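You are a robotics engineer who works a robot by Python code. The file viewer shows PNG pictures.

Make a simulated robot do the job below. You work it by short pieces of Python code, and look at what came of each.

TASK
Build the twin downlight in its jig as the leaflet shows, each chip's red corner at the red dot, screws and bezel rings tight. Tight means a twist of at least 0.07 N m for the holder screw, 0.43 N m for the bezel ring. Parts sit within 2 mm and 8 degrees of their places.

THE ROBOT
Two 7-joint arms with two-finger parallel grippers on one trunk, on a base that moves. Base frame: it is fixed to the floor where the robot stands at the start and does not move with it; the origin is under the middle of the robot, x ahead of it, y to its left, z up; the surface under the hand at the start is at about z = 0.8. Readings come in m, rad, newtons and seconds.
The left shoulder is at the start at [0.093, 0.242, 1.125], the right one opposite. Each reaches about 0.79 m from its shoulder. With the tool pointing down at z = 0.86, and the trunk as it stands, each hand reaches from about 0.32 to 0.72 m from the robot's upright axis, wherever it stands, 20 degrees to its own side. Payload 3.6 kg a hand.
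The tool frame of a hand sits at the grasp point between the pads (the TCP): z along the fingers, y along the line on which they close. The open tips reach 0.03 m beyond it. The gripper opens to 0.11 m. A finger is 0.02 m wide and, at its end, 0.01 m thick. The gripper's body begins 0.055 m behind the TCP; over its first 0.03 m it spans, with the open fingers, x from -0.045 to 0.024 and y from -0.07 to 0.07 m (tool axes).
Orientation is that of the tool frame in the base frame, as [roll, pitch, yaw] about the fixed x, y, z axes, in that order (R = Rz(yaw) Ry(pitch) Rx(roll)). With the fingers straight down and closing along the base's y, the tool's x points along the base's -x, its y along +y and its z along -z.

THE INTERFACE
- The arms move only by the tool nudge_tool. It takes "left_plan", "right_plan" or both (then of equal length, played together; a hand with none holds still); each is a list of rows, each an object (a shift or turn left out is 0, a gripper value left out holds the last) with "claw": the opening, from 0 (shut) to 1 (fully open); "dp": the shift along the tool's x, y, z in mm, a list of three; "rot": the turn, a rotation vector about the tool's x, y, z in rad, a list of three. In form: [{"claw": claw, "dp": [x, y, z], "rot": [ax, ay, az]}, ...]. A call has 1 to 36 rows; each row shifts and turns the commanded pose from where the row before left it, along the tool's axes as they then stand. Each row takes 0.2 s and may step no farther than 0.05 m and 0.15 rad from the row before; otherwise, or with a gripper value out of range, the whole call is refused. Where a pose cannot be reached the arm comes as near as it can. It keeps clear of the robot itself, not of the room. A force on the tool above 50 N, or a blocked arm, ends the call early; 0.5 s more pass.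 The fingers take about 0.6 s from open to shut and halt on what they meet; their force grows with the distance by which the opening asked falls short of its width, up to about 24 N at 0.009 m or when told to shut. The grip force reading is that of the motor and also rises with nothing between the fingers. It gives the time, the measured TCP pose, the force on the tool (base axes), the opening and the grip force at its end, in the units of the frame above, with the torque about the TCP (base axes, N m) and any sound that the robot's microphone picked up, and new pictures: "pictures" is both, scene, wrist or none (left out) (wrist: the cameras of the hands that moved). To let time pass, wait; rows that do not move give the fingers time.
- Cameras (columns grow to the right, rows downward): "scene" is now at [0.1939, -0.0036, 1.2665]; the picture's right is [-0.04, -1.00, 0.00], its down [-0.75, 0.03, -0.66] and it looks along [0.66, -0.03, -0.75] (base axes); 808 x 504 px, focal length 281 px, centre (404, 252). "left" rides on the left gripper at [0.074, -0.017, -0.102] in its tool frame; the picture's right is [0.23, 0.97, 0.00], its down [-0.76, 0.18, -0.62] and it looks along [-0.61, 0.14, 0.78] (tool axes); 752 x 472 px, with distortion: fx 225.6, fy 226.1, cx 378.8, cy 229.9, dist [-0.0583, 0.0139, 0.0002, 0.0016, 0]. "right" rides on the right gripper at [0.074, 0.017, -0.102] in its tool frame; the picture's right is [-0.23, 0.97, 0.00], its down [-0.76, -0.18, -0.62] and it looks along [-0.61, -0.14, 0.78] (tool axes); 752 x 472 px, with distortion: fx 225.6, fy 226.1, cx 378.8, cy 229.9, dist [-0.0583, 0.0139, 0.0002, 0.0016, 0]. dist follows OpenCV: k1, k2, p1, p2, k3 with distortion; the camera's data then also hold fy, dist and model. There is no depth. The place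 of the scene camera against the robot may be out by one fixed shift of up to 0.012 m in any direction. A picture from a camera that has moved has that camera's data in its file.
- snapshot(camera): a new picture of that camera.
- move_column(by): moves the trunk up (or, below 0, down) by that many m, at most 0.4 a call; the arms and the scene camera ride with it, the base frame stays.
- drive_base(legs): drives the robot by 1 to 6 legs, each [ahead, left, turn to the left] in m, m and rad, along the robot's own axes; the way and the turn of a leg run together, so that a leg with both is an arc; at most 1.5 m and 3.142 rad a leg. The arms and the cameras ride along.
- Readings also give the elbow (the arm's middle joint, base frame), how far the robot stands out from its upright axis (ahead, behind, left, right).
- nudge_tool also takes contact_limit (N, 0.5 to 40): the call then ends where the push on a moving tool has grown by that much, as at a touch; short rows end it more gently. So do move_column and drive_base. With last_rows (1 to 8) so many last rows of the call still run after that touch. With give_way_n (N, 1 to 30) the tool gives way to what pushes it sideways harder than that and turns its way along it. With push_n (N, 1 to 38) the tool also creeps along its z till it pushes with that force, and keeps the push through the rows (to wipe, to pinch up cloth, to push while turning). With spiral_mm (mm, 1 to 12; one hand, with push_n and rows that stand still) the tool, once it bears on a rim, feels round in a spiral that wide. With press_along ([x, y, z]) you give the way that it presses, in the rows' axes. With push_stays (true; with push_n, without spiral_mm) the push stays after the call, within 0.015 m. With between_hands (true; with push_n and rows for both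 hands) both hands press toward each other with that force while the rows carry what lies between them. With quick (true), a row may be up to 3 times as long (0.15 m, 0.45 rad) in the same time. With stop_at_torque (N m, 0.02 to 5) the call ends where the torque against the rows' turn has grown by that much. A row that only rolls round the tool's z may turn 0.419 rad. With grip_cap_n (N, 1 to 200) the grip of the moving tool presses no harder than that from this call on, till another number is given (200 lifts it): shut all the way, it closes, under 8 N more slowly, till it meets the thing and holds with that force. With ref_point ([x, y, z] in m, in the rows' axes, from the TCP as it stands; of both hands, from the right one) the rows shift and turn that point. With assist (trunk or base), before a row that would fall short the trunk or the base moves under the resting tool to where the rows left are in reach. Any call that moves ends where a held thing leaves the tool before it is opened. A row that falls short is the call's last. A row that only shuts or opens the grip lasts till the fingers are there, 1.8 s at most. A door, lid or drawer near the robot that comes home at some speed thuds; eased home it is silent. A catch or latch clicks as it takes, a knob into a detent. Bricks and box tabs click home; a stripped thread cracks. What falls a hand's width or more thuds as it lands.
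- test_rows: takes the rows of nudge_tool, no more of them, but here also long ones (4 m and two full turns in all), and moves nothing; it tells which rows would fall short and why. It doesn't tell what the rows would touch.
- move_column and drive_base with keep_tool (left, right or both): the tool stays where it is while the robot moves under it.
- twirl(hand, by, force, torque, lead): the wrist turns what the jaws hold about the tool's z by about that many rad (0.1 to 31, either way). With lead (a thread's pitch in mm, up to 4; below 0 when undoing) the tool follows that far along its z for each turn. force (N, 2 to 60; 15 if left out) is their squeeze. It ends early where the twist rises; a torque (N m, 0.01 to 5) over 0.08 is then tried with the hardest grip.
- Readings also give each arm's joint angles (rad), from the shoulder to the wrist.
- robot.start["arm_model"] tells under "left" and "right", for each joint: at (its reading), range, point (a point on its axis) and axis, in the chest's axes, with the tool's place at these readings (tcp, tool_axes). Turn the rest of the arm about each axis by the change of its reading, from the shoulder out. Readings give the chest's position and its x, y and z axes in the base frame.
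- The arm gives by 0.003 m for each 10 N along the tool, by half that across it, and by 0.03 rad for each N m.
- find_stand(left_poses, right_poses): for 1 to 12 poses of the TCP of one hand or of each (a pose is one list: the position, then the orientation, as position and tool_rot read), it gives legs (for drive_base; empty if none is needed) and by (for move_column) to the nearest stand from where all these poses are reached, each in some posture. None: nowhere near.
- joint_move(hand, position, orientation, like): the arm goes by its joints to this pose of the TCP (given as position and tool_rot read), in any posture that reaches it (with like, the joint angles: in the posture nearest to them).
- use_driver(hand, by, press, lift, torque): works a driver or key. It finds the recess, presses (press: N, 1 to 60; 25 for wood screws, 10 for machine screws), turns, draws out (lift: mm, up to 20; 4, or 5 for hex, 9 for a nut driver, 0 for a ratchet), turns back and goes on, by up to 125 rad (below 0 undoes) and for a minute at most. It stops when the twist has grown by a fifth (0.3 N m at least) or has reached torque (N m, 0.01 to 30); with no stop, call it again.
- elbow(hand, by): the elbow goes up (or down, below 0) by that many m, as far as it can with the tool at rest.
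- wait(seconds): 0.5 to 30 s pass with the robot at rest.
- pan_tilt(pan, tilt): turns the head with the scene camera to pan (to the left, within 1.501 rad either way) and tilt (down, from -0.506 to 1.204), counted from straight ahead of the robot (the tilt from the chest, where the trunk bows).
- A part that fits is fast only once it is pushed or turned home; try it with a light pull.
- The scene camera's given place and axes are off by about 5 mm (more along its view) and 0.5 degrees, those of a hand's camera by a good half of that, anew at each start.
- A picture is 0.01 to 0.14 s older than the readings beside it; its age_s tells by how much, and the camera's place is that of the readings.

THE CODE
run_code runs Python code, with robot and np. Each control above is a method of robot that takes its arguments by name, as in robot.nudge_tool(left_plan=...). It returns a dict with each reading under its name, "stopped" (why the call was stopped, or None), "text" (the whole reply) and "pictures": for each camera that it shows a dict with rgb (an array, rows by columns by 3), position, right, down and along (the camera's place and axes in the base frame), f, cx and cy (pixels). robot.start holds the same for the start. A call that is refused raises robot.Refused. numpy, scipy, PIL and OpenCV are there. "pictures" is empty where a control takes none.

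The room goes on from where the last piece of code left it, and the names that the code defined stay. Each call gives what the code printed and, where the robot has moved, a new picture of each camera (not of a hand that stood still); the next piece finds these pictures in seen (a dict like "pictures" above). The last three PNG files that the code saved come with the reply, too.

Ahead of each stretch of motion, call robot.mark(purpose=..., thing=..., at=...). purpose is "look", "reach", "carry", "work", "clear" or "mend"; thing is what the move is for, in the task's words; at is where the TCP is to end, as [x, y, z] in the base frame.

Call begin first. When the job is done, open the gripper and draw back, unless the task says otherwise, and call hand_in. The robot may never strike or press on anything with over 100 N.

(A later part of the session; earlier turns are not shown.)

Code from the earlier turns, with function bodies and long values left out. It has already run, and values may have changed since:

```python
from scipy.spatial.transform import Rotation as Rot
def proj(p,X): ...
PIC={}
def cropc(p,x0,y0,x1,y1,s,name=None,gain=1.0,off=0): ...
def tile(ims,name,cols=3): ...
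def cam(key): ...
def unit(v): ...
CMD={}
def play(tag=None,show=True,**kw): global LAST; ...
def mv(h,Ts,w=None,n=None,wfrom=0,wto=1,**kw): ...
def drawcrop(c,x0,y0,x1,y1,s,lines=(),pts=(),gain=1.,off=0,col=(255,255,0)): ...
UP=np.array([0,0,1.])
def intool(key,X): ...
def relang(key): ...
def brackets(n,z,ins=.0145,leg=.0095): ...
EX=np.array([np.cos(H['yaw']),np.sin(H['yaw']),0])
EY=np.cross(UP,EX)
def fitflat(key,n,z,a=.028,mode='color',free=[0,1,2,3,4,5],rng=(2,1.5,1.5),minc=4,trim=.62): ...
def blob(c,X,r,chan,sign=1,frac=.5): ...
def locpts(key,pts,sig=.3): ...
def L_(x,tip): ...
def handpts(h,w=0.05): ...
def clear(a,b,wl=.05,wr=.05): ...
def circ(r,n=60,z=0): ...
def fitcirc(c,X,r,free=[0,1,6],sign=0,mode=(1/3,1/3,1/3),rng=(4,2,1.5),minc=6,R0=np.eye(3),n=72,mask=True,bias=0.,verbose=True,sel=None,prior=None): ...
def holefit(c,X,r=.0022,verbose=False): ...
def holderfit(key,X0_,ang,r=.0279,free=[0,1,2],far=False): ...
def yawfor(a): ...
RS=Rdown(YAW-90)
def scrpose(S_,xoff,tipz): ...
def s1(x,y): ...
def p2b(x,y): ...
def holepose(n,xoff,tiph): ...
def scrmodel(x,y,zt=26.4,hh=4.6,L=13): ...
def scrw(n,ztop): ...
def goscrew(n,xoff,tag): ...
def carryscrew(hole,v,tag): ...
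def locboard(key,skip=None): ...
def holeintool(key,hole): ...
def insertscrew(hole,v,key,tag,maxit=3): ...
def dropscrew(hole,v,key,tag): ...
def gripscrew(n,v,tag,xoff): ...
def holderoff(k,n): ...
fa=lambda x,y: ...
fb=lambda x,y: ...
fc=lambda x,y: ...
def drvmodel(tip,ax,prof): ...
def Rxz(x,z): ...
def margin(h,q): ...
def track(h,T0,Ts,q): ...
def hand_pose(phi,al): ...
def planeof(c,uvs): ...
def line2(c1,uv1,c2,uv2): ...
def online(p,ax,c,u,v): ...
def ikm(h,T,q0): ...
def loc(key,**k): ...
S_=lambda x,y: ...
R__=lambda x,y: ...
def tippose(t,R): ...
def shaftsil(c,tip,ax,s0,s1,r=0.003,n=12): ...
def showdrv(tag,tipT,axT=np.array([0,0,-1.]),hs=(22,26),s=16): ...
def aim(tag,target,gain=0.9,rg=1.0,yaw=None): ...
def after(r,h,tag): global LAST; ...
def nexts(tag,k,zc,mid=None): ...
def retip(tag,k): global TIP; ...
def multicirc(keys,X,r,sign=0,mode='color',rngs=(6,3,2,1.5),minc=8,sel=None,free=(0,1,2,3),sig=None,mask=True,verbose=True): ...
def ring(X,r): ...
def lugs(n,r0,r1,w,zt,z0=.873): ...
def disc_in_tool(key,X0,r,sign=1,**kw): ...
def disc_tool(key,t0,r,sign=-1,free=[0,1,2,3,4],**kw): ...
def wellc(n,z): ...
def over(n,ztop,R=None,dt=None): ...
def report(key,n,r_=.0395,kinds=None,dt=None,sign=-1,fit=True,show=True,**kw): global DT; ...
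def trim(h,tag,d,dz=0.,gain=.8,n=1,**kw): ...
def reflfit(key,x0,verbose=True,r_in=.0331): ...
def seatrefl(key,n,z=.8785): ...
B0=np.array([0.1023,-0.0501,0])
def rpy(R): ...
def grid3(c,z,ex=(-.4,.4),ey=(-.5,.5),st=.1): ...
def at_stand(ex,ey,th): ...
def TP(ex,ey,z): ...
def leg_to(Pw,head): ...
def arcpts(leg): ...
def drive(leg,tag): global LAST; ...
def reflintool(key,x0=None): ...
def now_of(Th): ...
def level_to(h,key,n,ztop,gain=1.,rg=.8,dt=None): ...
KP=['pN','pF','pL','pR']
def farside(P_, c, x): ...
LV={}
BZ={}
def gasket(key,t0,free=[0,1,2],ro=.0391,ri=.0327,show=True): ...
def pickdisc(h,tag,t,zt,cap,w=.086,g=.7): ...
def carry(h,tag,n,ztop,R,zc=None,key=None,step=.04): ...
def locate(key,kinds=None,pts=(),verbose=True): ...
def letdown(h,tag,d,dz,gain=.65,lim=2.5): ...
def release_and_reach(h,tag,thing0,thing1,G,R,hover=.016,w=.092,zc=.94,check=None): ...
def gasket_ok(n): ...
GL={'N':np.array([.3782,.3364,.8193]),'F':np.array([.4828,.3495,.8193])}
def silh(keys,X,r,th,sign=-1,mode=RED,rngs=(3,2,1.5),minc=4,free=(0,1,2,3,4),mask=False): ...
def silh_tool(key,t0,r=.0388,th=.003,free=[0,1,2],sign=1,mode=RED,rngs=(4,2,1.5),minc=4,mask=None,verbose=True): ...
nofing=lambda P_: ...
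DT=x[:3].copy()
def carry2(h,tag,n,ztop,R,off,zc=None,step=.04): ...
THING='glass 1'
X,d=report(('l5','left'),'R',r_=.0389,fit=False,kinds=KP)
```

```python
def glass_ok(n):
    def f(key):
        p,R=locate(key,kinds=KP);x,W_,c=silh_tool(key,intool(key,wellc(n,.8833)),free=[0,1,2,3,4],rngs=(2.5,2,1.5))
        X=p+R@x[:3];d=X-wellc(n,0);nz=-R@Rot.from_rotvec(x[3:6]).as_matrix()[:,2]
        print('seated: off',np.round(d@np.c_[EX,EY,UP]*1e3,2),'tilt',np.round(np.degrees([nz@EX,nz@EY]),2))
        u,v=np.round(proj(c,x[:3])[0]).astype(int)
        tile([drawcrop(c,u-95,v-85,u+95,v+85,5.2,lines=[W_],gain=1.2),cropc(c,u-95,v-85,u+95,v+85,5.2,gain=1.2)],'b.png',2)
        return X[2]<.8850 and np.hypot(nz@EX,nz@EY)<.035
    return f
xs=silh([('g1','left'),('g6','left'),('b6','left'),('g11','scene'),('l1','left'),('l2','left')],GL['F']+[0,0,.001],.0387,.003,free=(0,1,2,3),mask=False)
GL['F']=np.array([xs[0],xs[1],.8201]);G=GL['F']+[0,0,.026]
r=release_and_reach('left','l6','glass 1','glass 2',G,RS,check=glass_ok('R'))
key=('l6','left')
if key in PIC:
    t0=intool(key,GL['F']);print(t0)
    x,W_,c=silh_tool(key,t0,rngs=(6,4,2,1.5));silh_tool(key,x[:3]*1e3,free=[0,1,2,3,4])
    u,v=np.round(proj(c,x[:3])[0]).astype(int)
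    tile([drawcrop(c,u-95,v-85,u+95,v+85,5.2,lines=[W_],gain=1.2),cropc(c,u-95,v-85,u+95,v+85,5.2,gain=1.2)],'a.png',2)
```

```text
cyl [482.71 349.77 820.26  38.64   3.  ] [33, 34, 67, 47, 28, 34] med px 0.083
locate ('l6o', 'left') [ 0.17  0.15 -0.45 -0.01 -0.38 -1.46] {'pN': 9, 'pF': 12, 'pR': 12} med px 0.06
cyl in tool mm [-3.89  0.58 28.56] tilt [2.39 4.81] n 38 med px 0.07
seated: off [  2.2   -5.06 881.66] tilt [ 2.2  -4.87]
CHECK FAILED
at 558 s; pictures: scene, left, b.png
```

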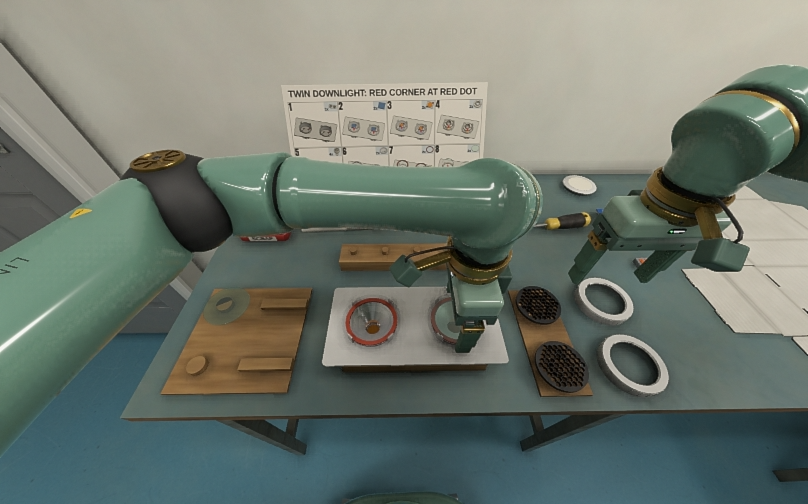

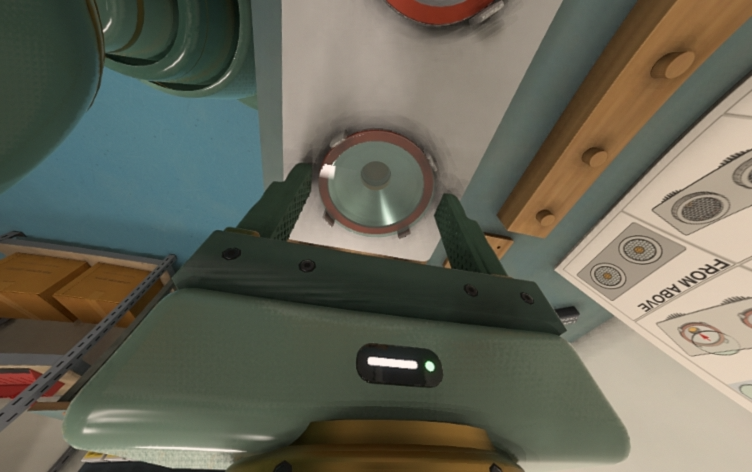

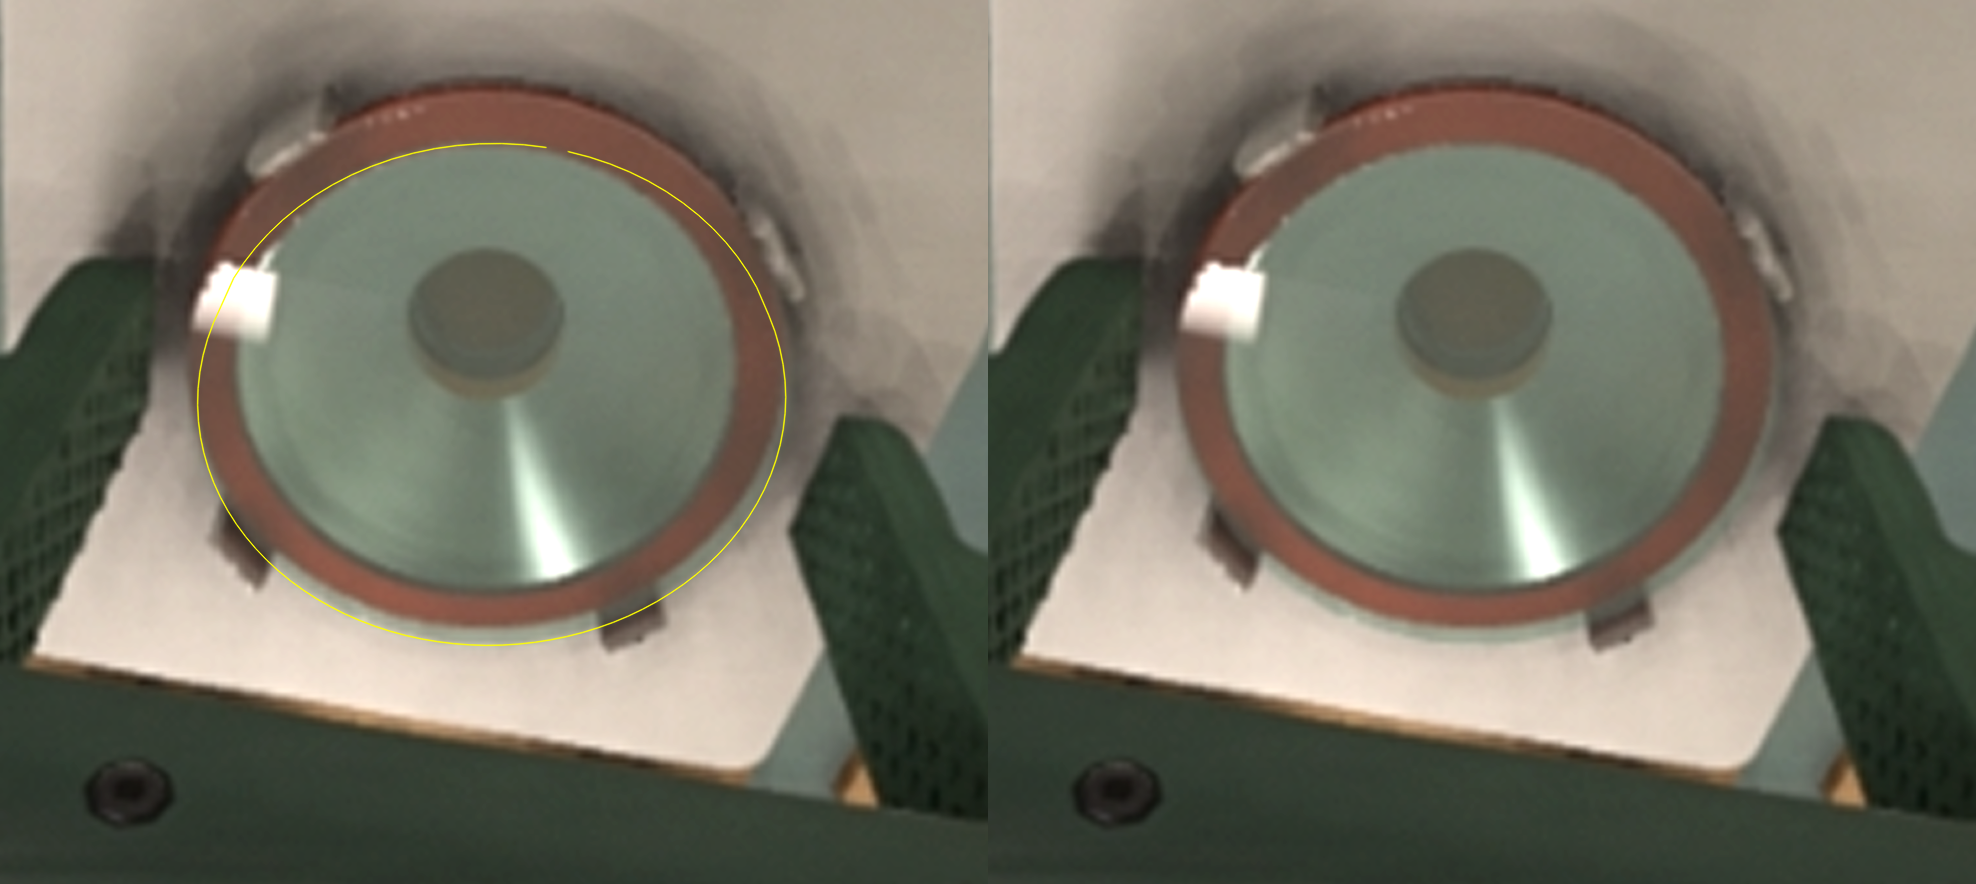

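```python
def glass_ok(n):
    def f(key):
        p,R=locate(key,kinds=KP);t=intool(key,wellc(n,.8833))
        x,W_,c=silh_tool(key,t,free=[2],rngs=(2,1.5),mask=lambda P_:P_[:,0]<-.012)
        X=p+R@x[:3];print('far edge height if centred',round(X[2]*1e3,2))
        cc=cam(key);u,v=np.round(proj(cc,wellc(n,.8833))[0]).astype(int)
        tile([drawcrop(cc,u-75,v-65,u+75,v+65,6.5,lines=[ring(wellc(n,.8833),.0388)],gain=1.2),cropc(cc,u-75,v-65,u+75,v+65,6.5,gain=1.2)],'b.png',2)
        return X[2]<.8848
    return f
print(glass_ok('R')(('l6o','left')))
```

```text
locate ('l6o', 'left') [ 0.17  0.15 -0.45 -0.02 -0.38 -1.47] {'pN': 9, 'pF': 12, 'pR': 12} med px 0.06
cyl in tool mm [ 1.18 -1.61 25.76] tilt [0. 0.] n 29 med px 0.14
far edge height if centred 884.45
True
at 558 s; pictures: b.png
```

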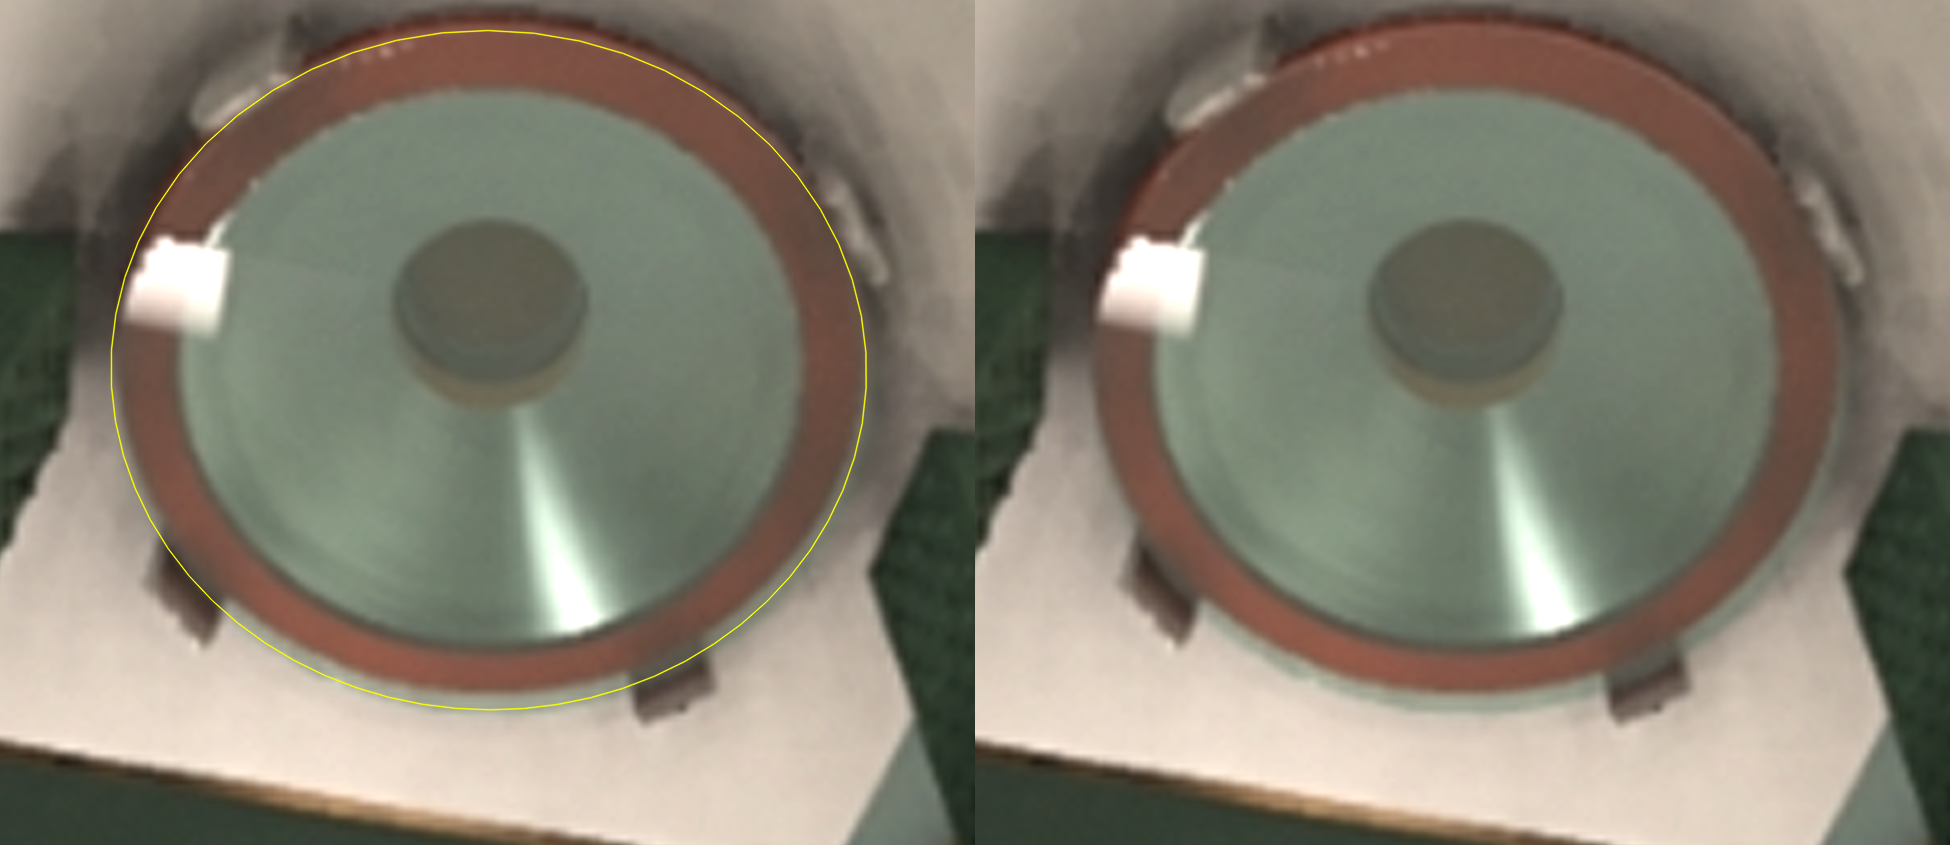

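```python
def reach_from(h,tag,thing1,G,R,hover=.016,w=.092,zc=.94):
    p0,R0=CMD[h]
    robot.mark(purpose='reach',thing=thing1,at=[float(a) for a in G])
    u=unit((G-p0)*[1,1,0]);Hh=G+[0,0,hover]
    Ts=[(p0+[0,0,.018],R0),(np.r_[(p0+u*.025)[:2],zc],R),(np.r_[(Hh-u*.06)[:2],zc-.006],R),(Hh+[0,0,.028]-u*.012,R),(Hh,R)]
    poses,cl=mv(h,Ts,w=w,wfrom=.3,wto=.6,step=.042);print(np.round([(p-B0)@np.c_[EX,EY,UP] for p,R_ in poses],3).tolist())
    return play(tag,**{h:(poses,cl)})
r=reach_from('left','l6','glass 2',G,RS)
key=('l6','left')
t0=intool(key,GL['F']);print(t0)
x,W_,c=silh_tool(key,t0,rngs=(6,4,2,1.5));silh_tool(key,x[:3]*1e3,free=[0,1,2,3,4])
u,v=np.round(proj(c,x[:3])[0]).astype(int)
tile([drawcrop(c,u-95,v-85,u+95,v+85,5.2,lines=[W_],gain=1.2),cropc(c,u-95,v-85,u+95,v+85,5.2,gain=1.2)],'a.png',2)
```

```text
[[0.386, -0.08, 0.934], [0.393, -0.038, 0.94], [0.4, 0.003, 0.94], [0.407, 0.046, 0.94], [0.414, 0.09, 0.939], [0.421, 0.133, 0.938], [0.428, 0.175, 0.937], [0.434, 0.215, 0.936], [0.44, 0.252, 0.934], [0.446, 0.286, 0.918], [0.45, 0.311, 0.882], [0.451, 0.318, 0.862]]
t 560.4 stopped: None
left pos [0.4808 0.3489 0.8633] err mm [-1.9 -0.9  1.2] rot err [ 0.0015 -0.0074  0.0027] F [0.3, 0.9, 0.1] T [0.0, -0.02, 0.07] w 0.0921 g 0.0 q [1.37, 1.094, -1.323, 1.99, 1.946, -1.866, -0.122]
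  > left joints allow a turn about the tool's z of: [2.967, -3.142]
[ 0.2545  3.7183 43.9356]
cyl in tool mm [-0.09  2.88 44.36] tilt [0. 0.] n 89 med px 0.12
cyl in tool mm [-0.05  2.94 44.29] tilt [0.5  0.01] n 89 med px 0.08
at 560 s; pictures: scene, left, a.png
```

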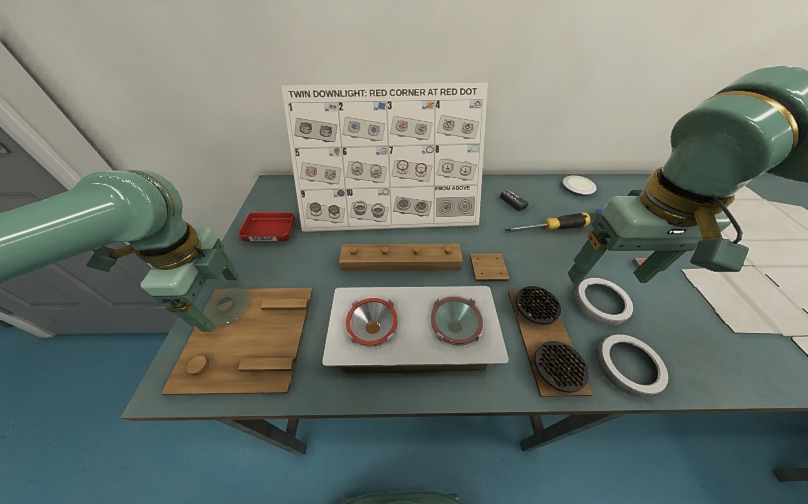

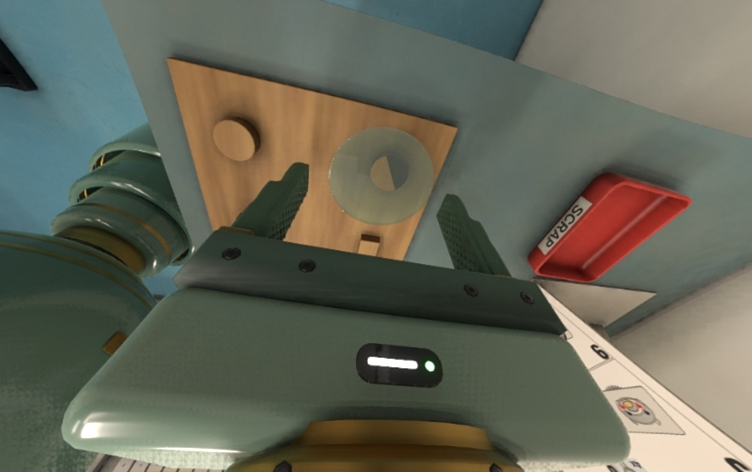

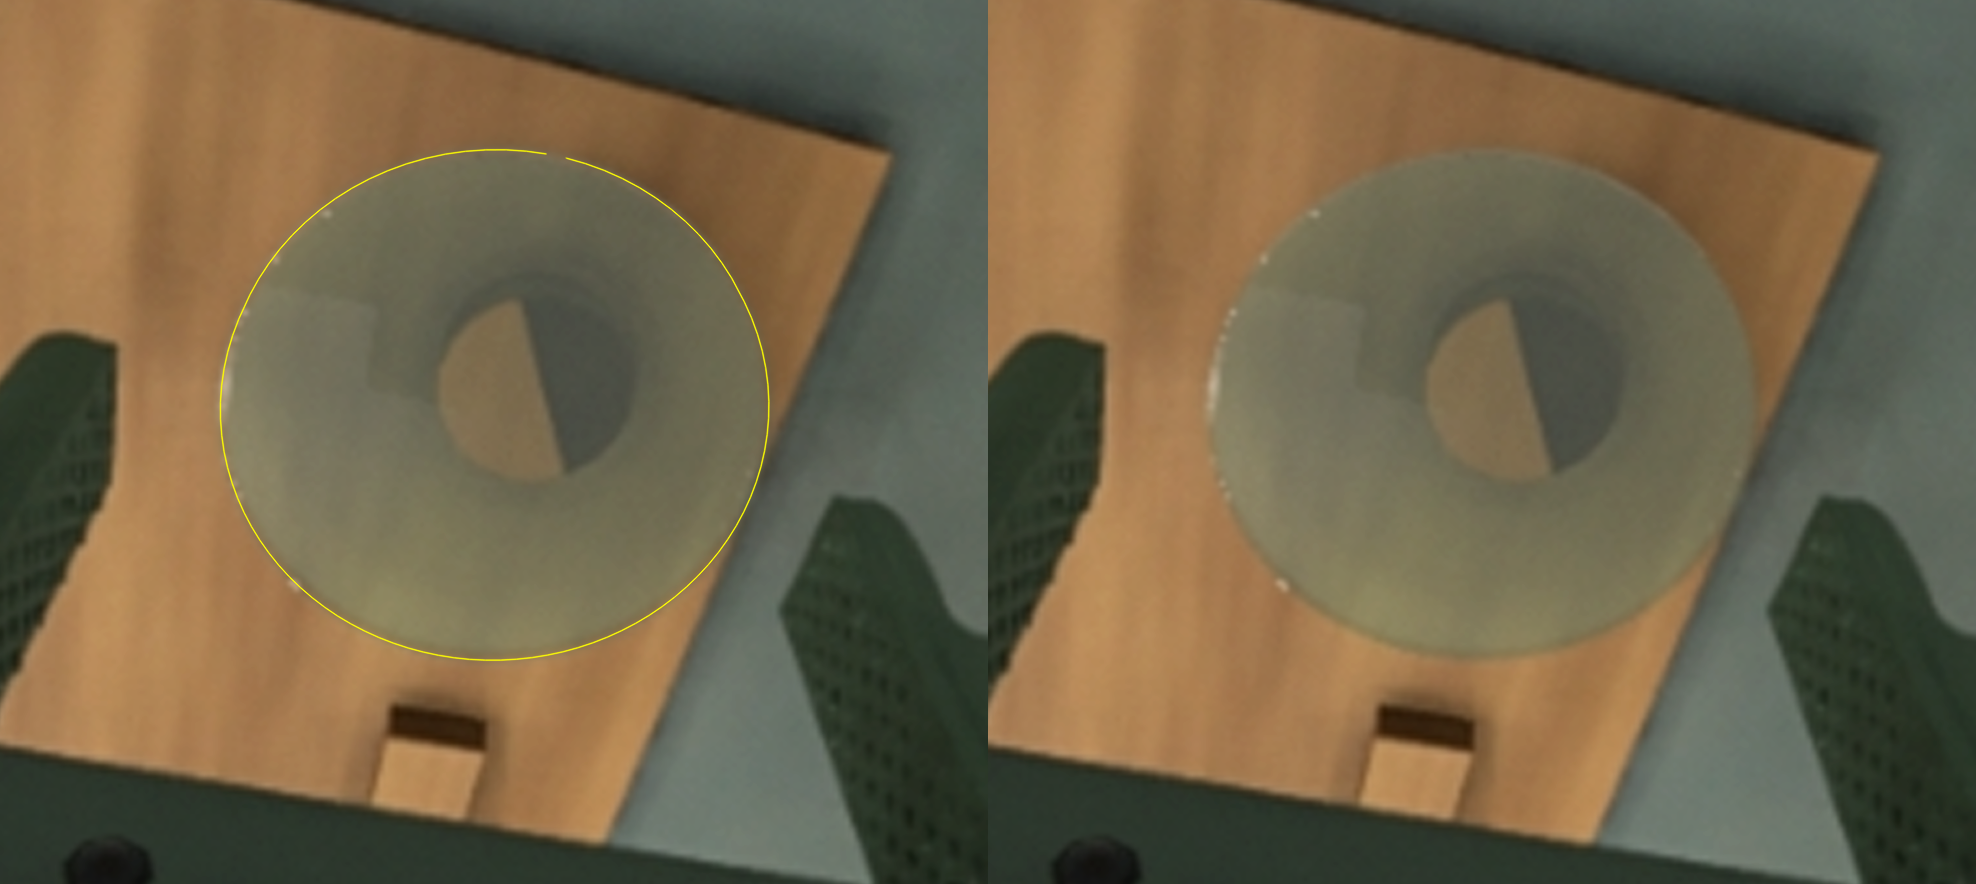

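```python
robot.mark(purpose='reach',thing='glass 2',at=[.4827,.3498,.846])
r=pickdisc('left','l7',np.array([-.07,2.9,44.3]),26.4,12)
x,W_,c=silh_tool(('l7','left'),[0,0,26.3],mask=nofing)
silh_tool(('l7','left'),x[:3]*1e3,mask=nofing,free=[0,1,2,3,4])
u,v=np.round(proj(c,x[:3])[0]).astype(int)
tile([drawcrop(c,u-95,v-85,u+95,v+85,5.2,lines=[W_],gain=1.2),cropc(c,u-95,v-85,u+95,v+85,5.2,gain=1.2)],'a.png',2)
```

```text
t 562.3 stopped: None
left pos [0.4828 0.3511 0.8452] err mm [-1.9  1.   1. ] rot err [ 0.004  -0.0049  0.0027] F [0.0, 0.1, 0.1] T [0.02, 0.0, 0.0] w 0.0768 g 11.5 q [1.328, 1.082, -1.325, 1.958, 1.892, -1.824, -0.159]
  > left joints allow a turn about the tool's z of: [2.967, -3.142]
cyl in tool mm [-1.56 -0.19 25.72] tilt [0. 0.] n 78 med px 0.1
cyl in tool mm [-1.52 -0.13 25.63] tilt [0.51 0.04] n 78 med px 0.1
at 562 s; pictures: scene, left, a.png
```

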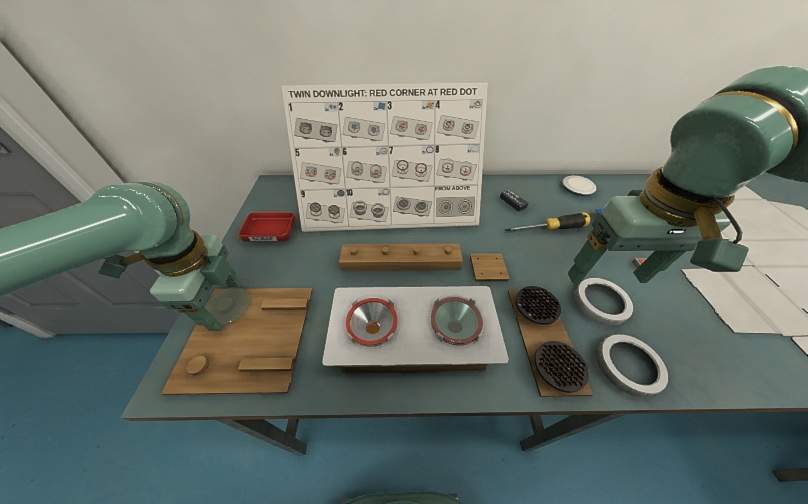

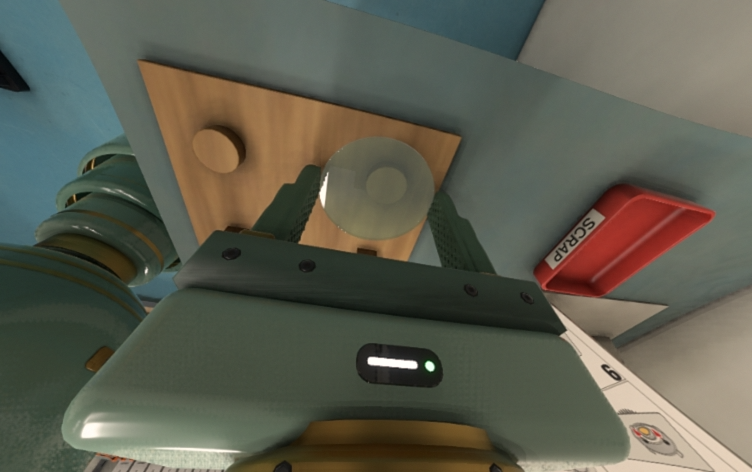

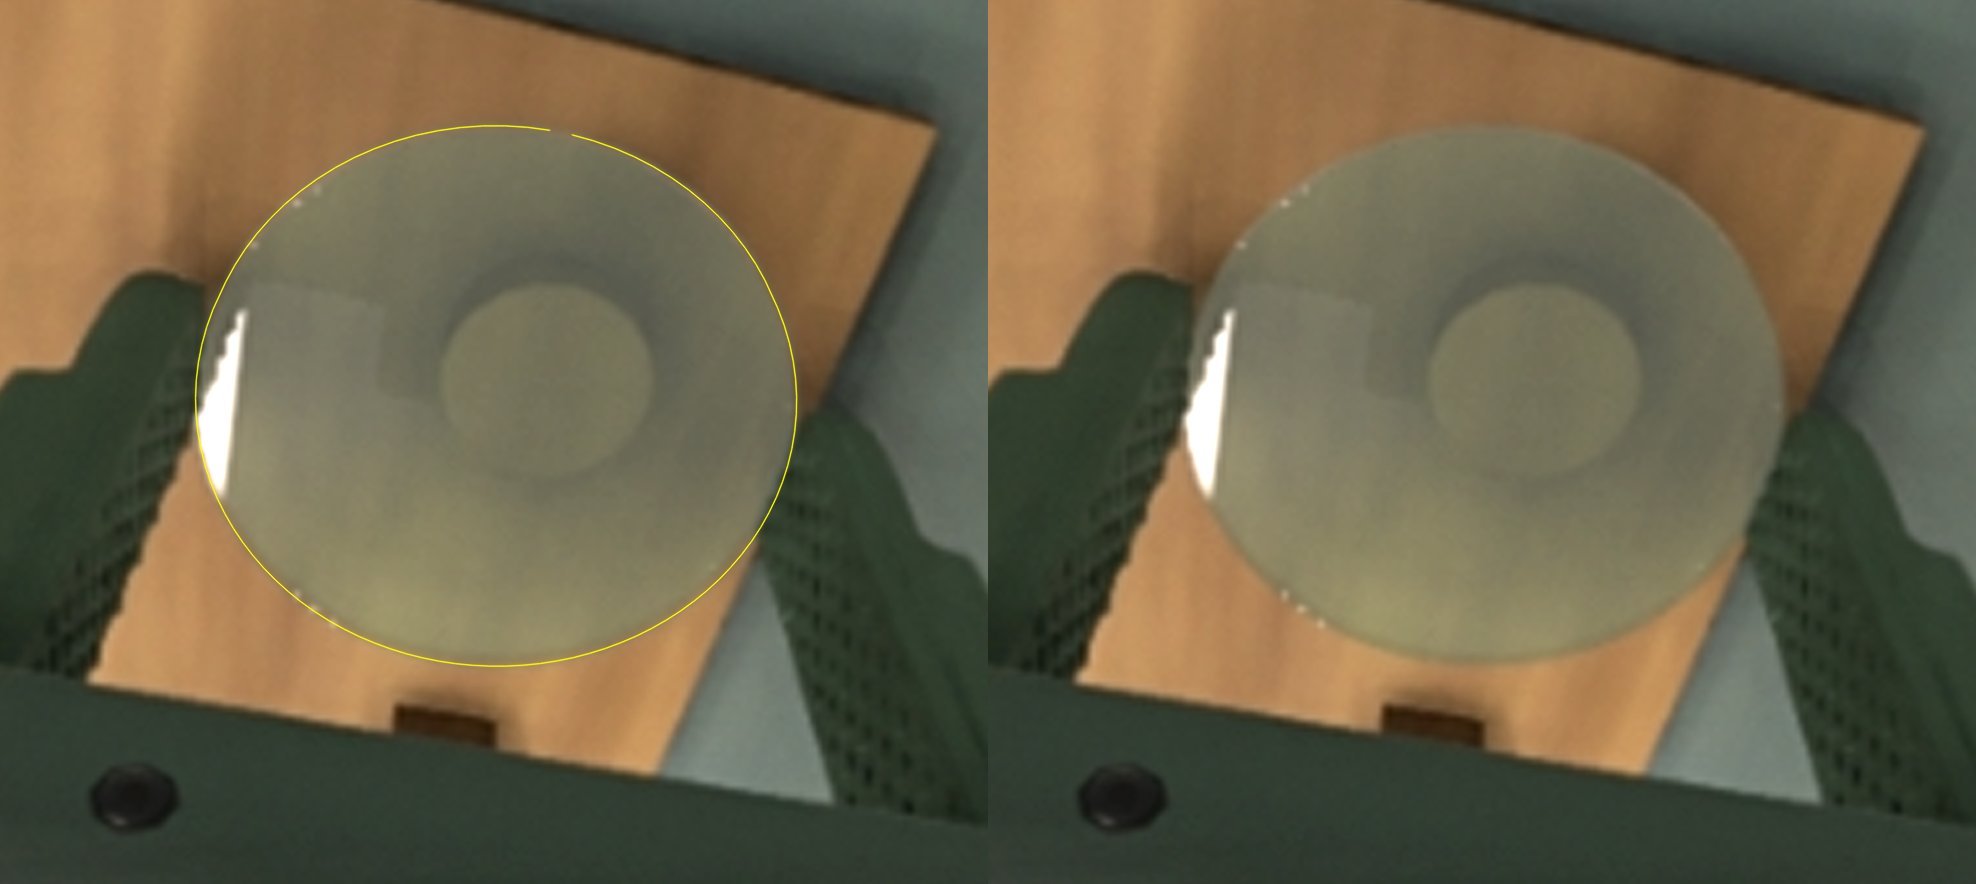

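```python
DT=x[:3].copy();THING='glass 2'
r=carry2('left','l8','L',.8942,RS,(-.6,.2,-1.0))
X,d=report(('l8','left'),'L',r_=.0389,fit=False,kinds=KP)
```

```text
[[0.453, 0.318, 0.868], [0.449, 0.303, 0.904], [0.443, 0.277, 0.927], [0.434, 0.241, 0.937], [0.425, 0.206, 0.937], [0.416, 0.169, 0.937], [0.407, 0.132, 0.936], [0.398, 0.096, 0.936], [0.39, 0.06, 0.932], [0.387, 0.047, 0.921]]
t 564.7 stopped: None
left pos [0.4725 0.0723 0.9233] err mm [0.1 1.4 2.4] rot err [-0.0003 -0.0037  0.0027] F [-0.5, -0.7, 0.0] T [-0.02, 0.03, 0.01] w 0.0768 g 11.1 q [1.689, 0.363, -1.531, 2.058, 2.149, -1.977, 0.752]
  > left joints allow a turn about the tool's z of: [4.189, -3.491]
locate ('l8', 'left') [ 0.18  0.37  0.25  0.74 -0.14 -1.67] {'pN': 7, 'pF': 9, 'pL': 12} med px 0.08
disc top z 898.31 off EX,EY 0.25 1.1 normal EX,EY deg [-0.24  0.06] tool tilt [-0.24  0.06]
at 565 s; pictures: scene, left, a.png
```

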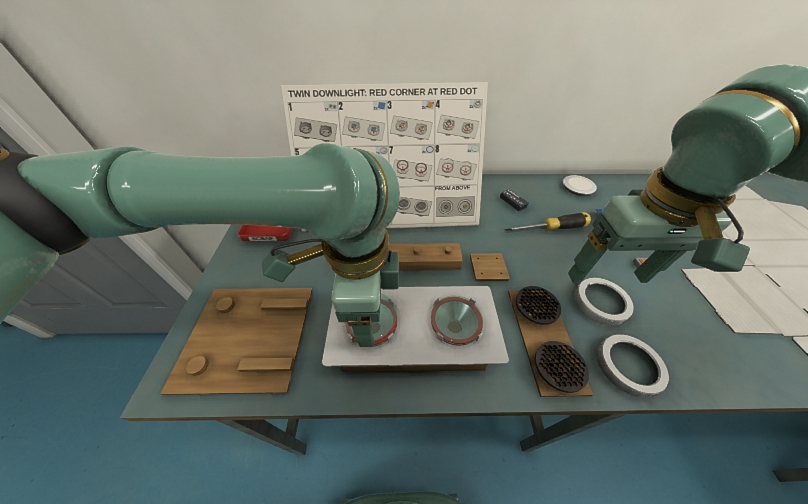

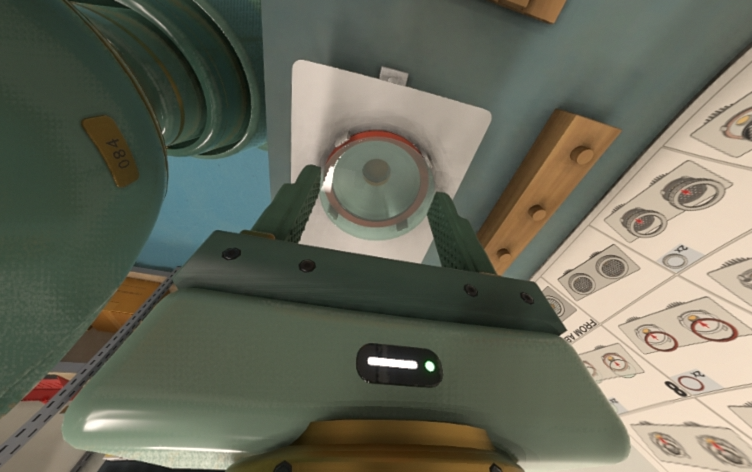

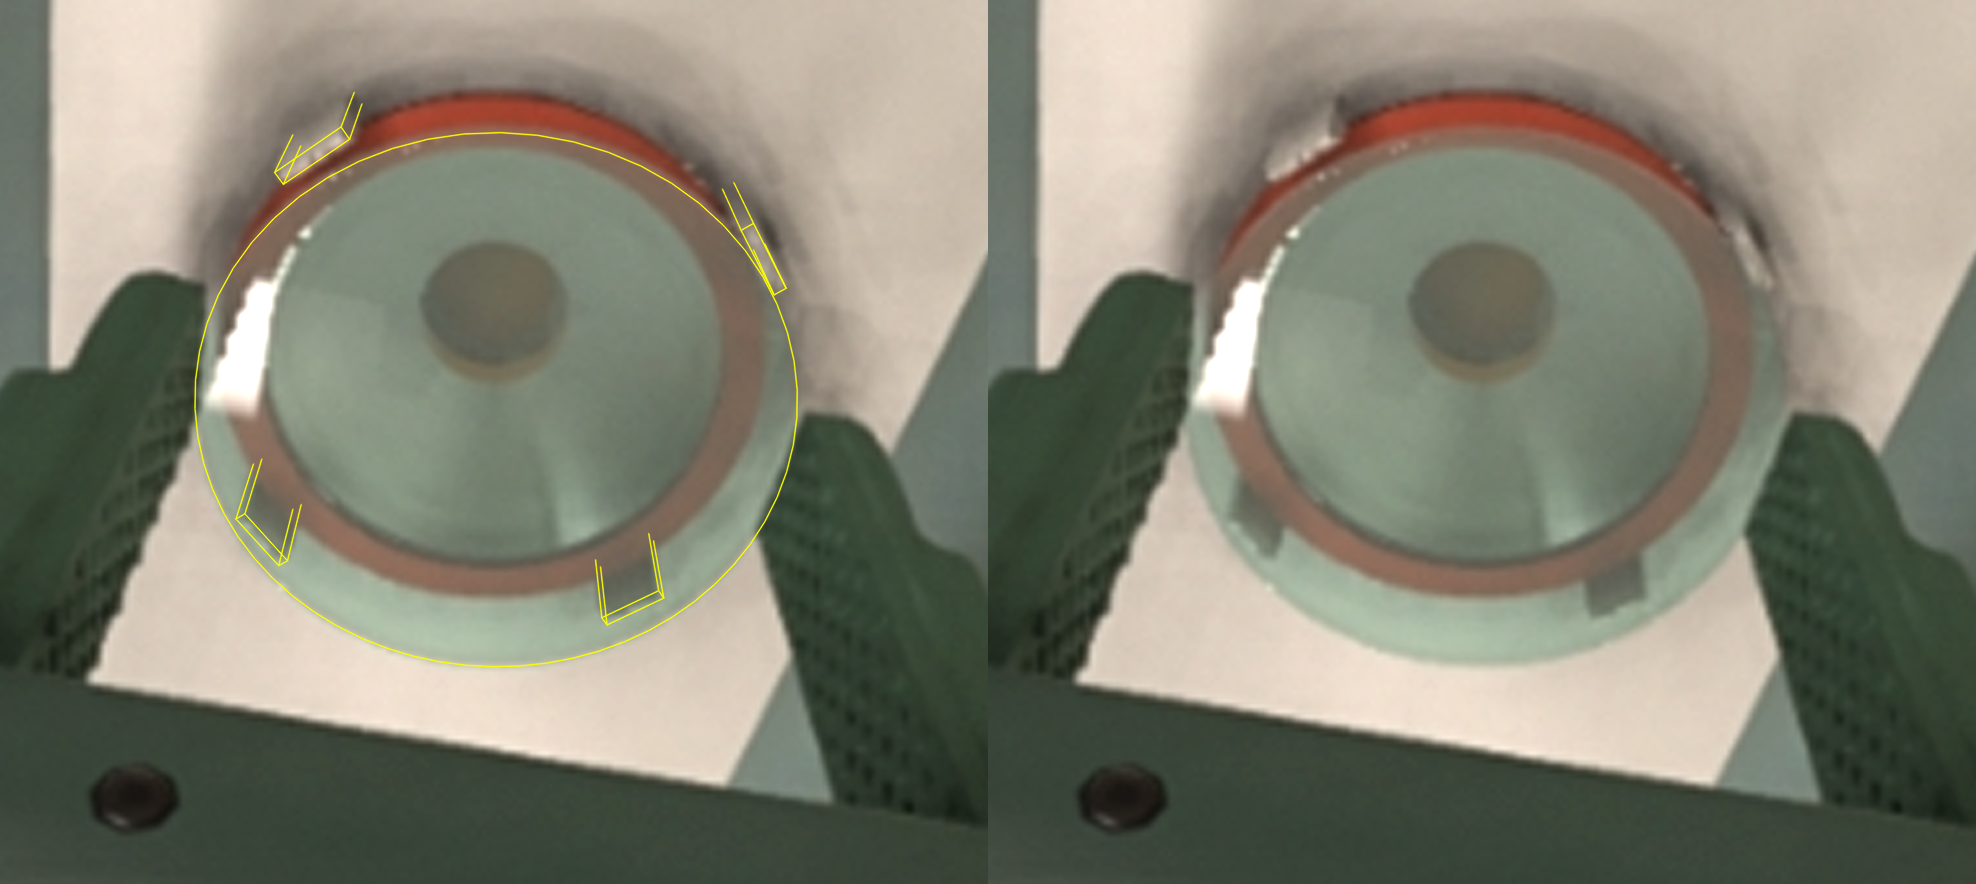

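```python
r=trim('left','l9',d,dz=-.0045,gain=.7,n=2)
X,d=report(('l9','left'),'L',r_=.0389,fit=False,kinds=KP,show=False)
if np.linalg.norm(d)<.0009:
    r=letdown('left','l10',d,X[2]-.8838)
    X,d=report(('l10','left'),'L',r_=.0389,fit=False,kinds=KP)
```

```text
t 565.4 stopped: None
left pos [0.4725 0.0728 0.9175] err mm [0.1 2.7 1.1] rot err [-0.0022 -0.0041  0.0027] F [-0.3, 0.0, 0.9] T [0.01, 0.02, 0.02] w 0.0768 g 11.3 q [1.676, 0.363, -1.536, 2.056, 2.129, -1.972, 0.747]
  > left joints allow a turn about the tool's z of: [4.189, -3.491]
locate ('l9', 'left') [ 0.24 -0.6   1.   -0.69 -0.37 -1.4 ] {'pN': 7, 'pF': 8, 'pL': 12} med px 0.08
disc top z 893.29 off EX,EY 0.51 0.49 normal EX,EY deg [-0.27  0.17] tool tilt [-0.27  0.17]
t 567.1 stopped: stopped in row 5 (left hand): the force on the tool changed by as much as was asked; the commanded pose now lies on the row's line, as far along as the tool got
left pos [0.4716 0.0715 0.9112] err mm [-0.5  1.8  4.3] rot err [-0.0003 -0.0037  0.0027] F [0.0, 0.3, 0.0] T [0.0, 0.01, 0.03] w 0.0768 g 11.5 q [1.658, 0.36, -1.545, 2.051, 2.105, -1.963, 0.742]
  > left joints allow a turn about the tool's z of: [4.189, -3.316]
  > stopped in row 5 (left hand): the force on the tool changed by as much as was asked; the commanded pose now lies on the row's line, as far along as the tool got
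!! CMD resynced
locate ('l10', 'left') [ 0.78 -0.92 -1.   -0.36 -0.35 -0.7 ] {'pN': 7, 'pF': 8, 'pL': 12} med px 0.07
disc top z 885.0 off EX,EY 0.29 -0.7 normal EX,EY deg [-0.28  0.12] tool tilt [-0.28  0.12]
at 567 s; pictures: scene, left, a.png
```

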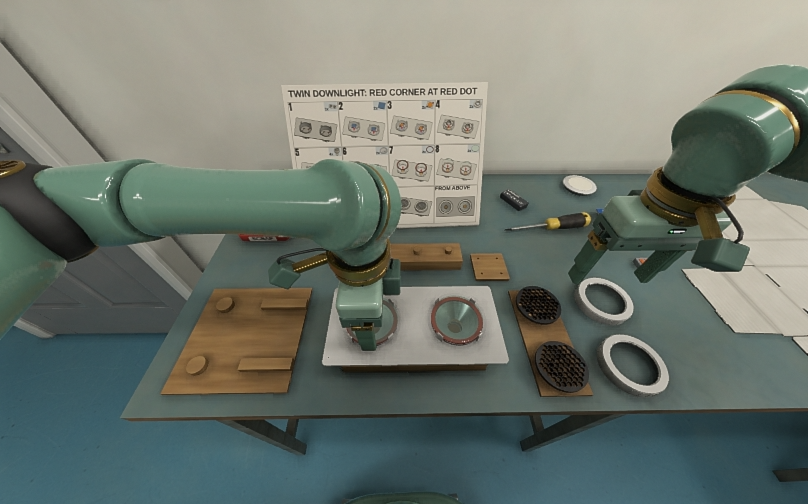

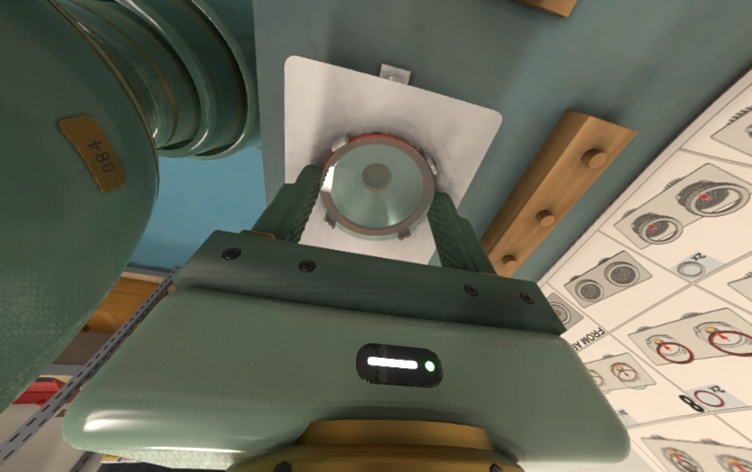

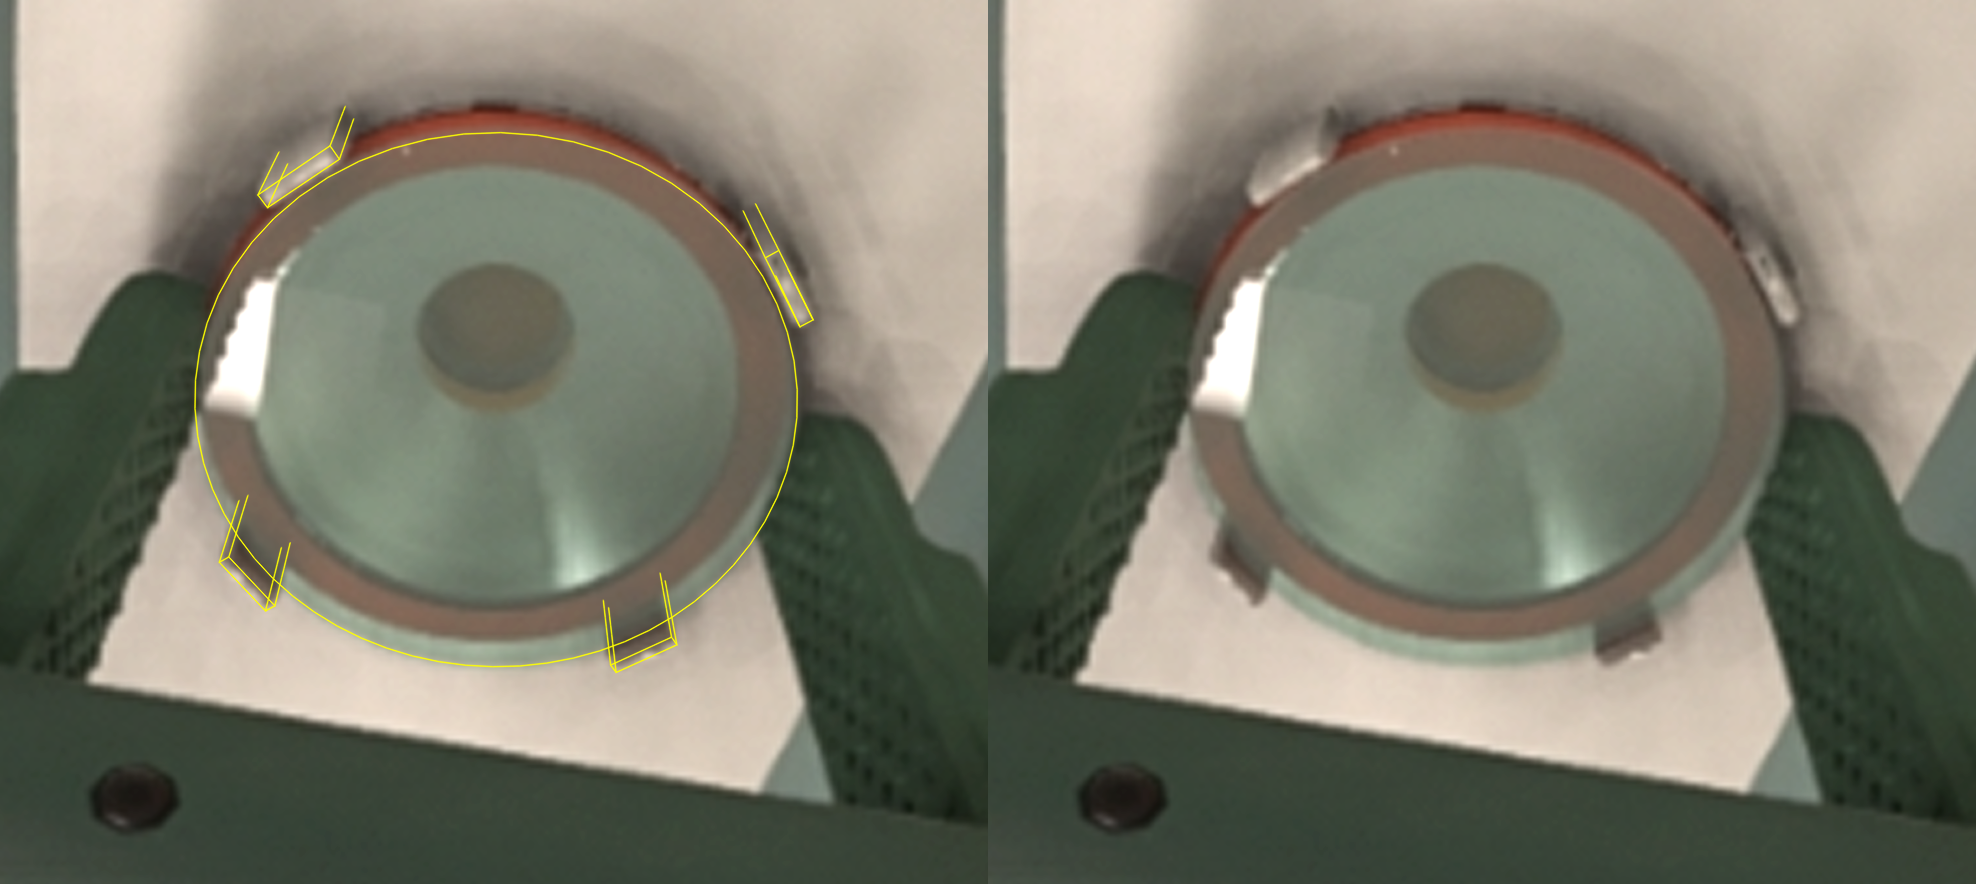

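```python
p0,R0=CMD['left']
robot.mark(purpose='clear',thing='glass 2',at=[float(a) for a in p0+[0,0,.03]])
r=play('l11',left=([(p0,R0)],[.088]),grip_cap_n=200,show=False)
print(glass_ok('L')(('l11','left')))
print(LV,BZ)
LV={'F':np.array([.5873,-.2076,.8233]),'N':np.array([.4765,-.2285,.823])}
ims=[]
for key in [('l11','right'),('s13','right'),('l11','scene')]:
    c=cam(key)
    for n in 'NF':
        uv=proj(c,ring(LV[n],.039));lo=uv.min(0);hi=uv.max(0);m=(lo+hi)/2;s=max(hi-lo)*.65
        print(key,n,np.round(m),np.round(s))
        ims.append(drawcrop(c,int(m[0]-s),int(m[1]-s),int(m[0]+s),int(m[1]+s),320/s,lines=[ring(LV[n],.039)],gain=1.8))
tile([ims[i] for i in (0,2,4,1,3,5)],'a.png',3)
```

```text
locate ('l11', 'left') [ 0.72 -0.94 -0.95 -0.34 -0.33 -0.72] {'pN': 7, 'pF': 9, 'pL': 12} med px 0.06
cyl in tool mm [-0.65  0.09 25.21] tilt [0. 0.] n 28 med px 0.12
far edge height if centred 885.05
False
{'N': array([ 0.4781, -0.229 ,  0.8111,  0.0396]), 'F': array([ 0.5873, -0.2076,  0.8233,  0.0387])} {'N': (array([ 0.5076, -0.3456,  0.8196,  0.0461]), array([ 0.5075, -0.3452,  0.8177,  0.034 ])), 'F': (array([ 0.6265, -0.3347,  0.8188,  0.0461]), array([ 0.6258, -0.3338,  0.8179,  0.034 ]))}
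('l11', 'right') N [409.  14.] 82.0
('l11', 'right') F [423. 150.] 47.0
('s13', 'right') N [245. 133.] 47.0
('s13', 'right') F [292.  25.] 76.0
('l11', 'scene') N [562. 368.] 35.0
('l11', 'scene') F [539. 304.] 29.0
at 568 s; pictures: scene, left, b.png, a.png
```

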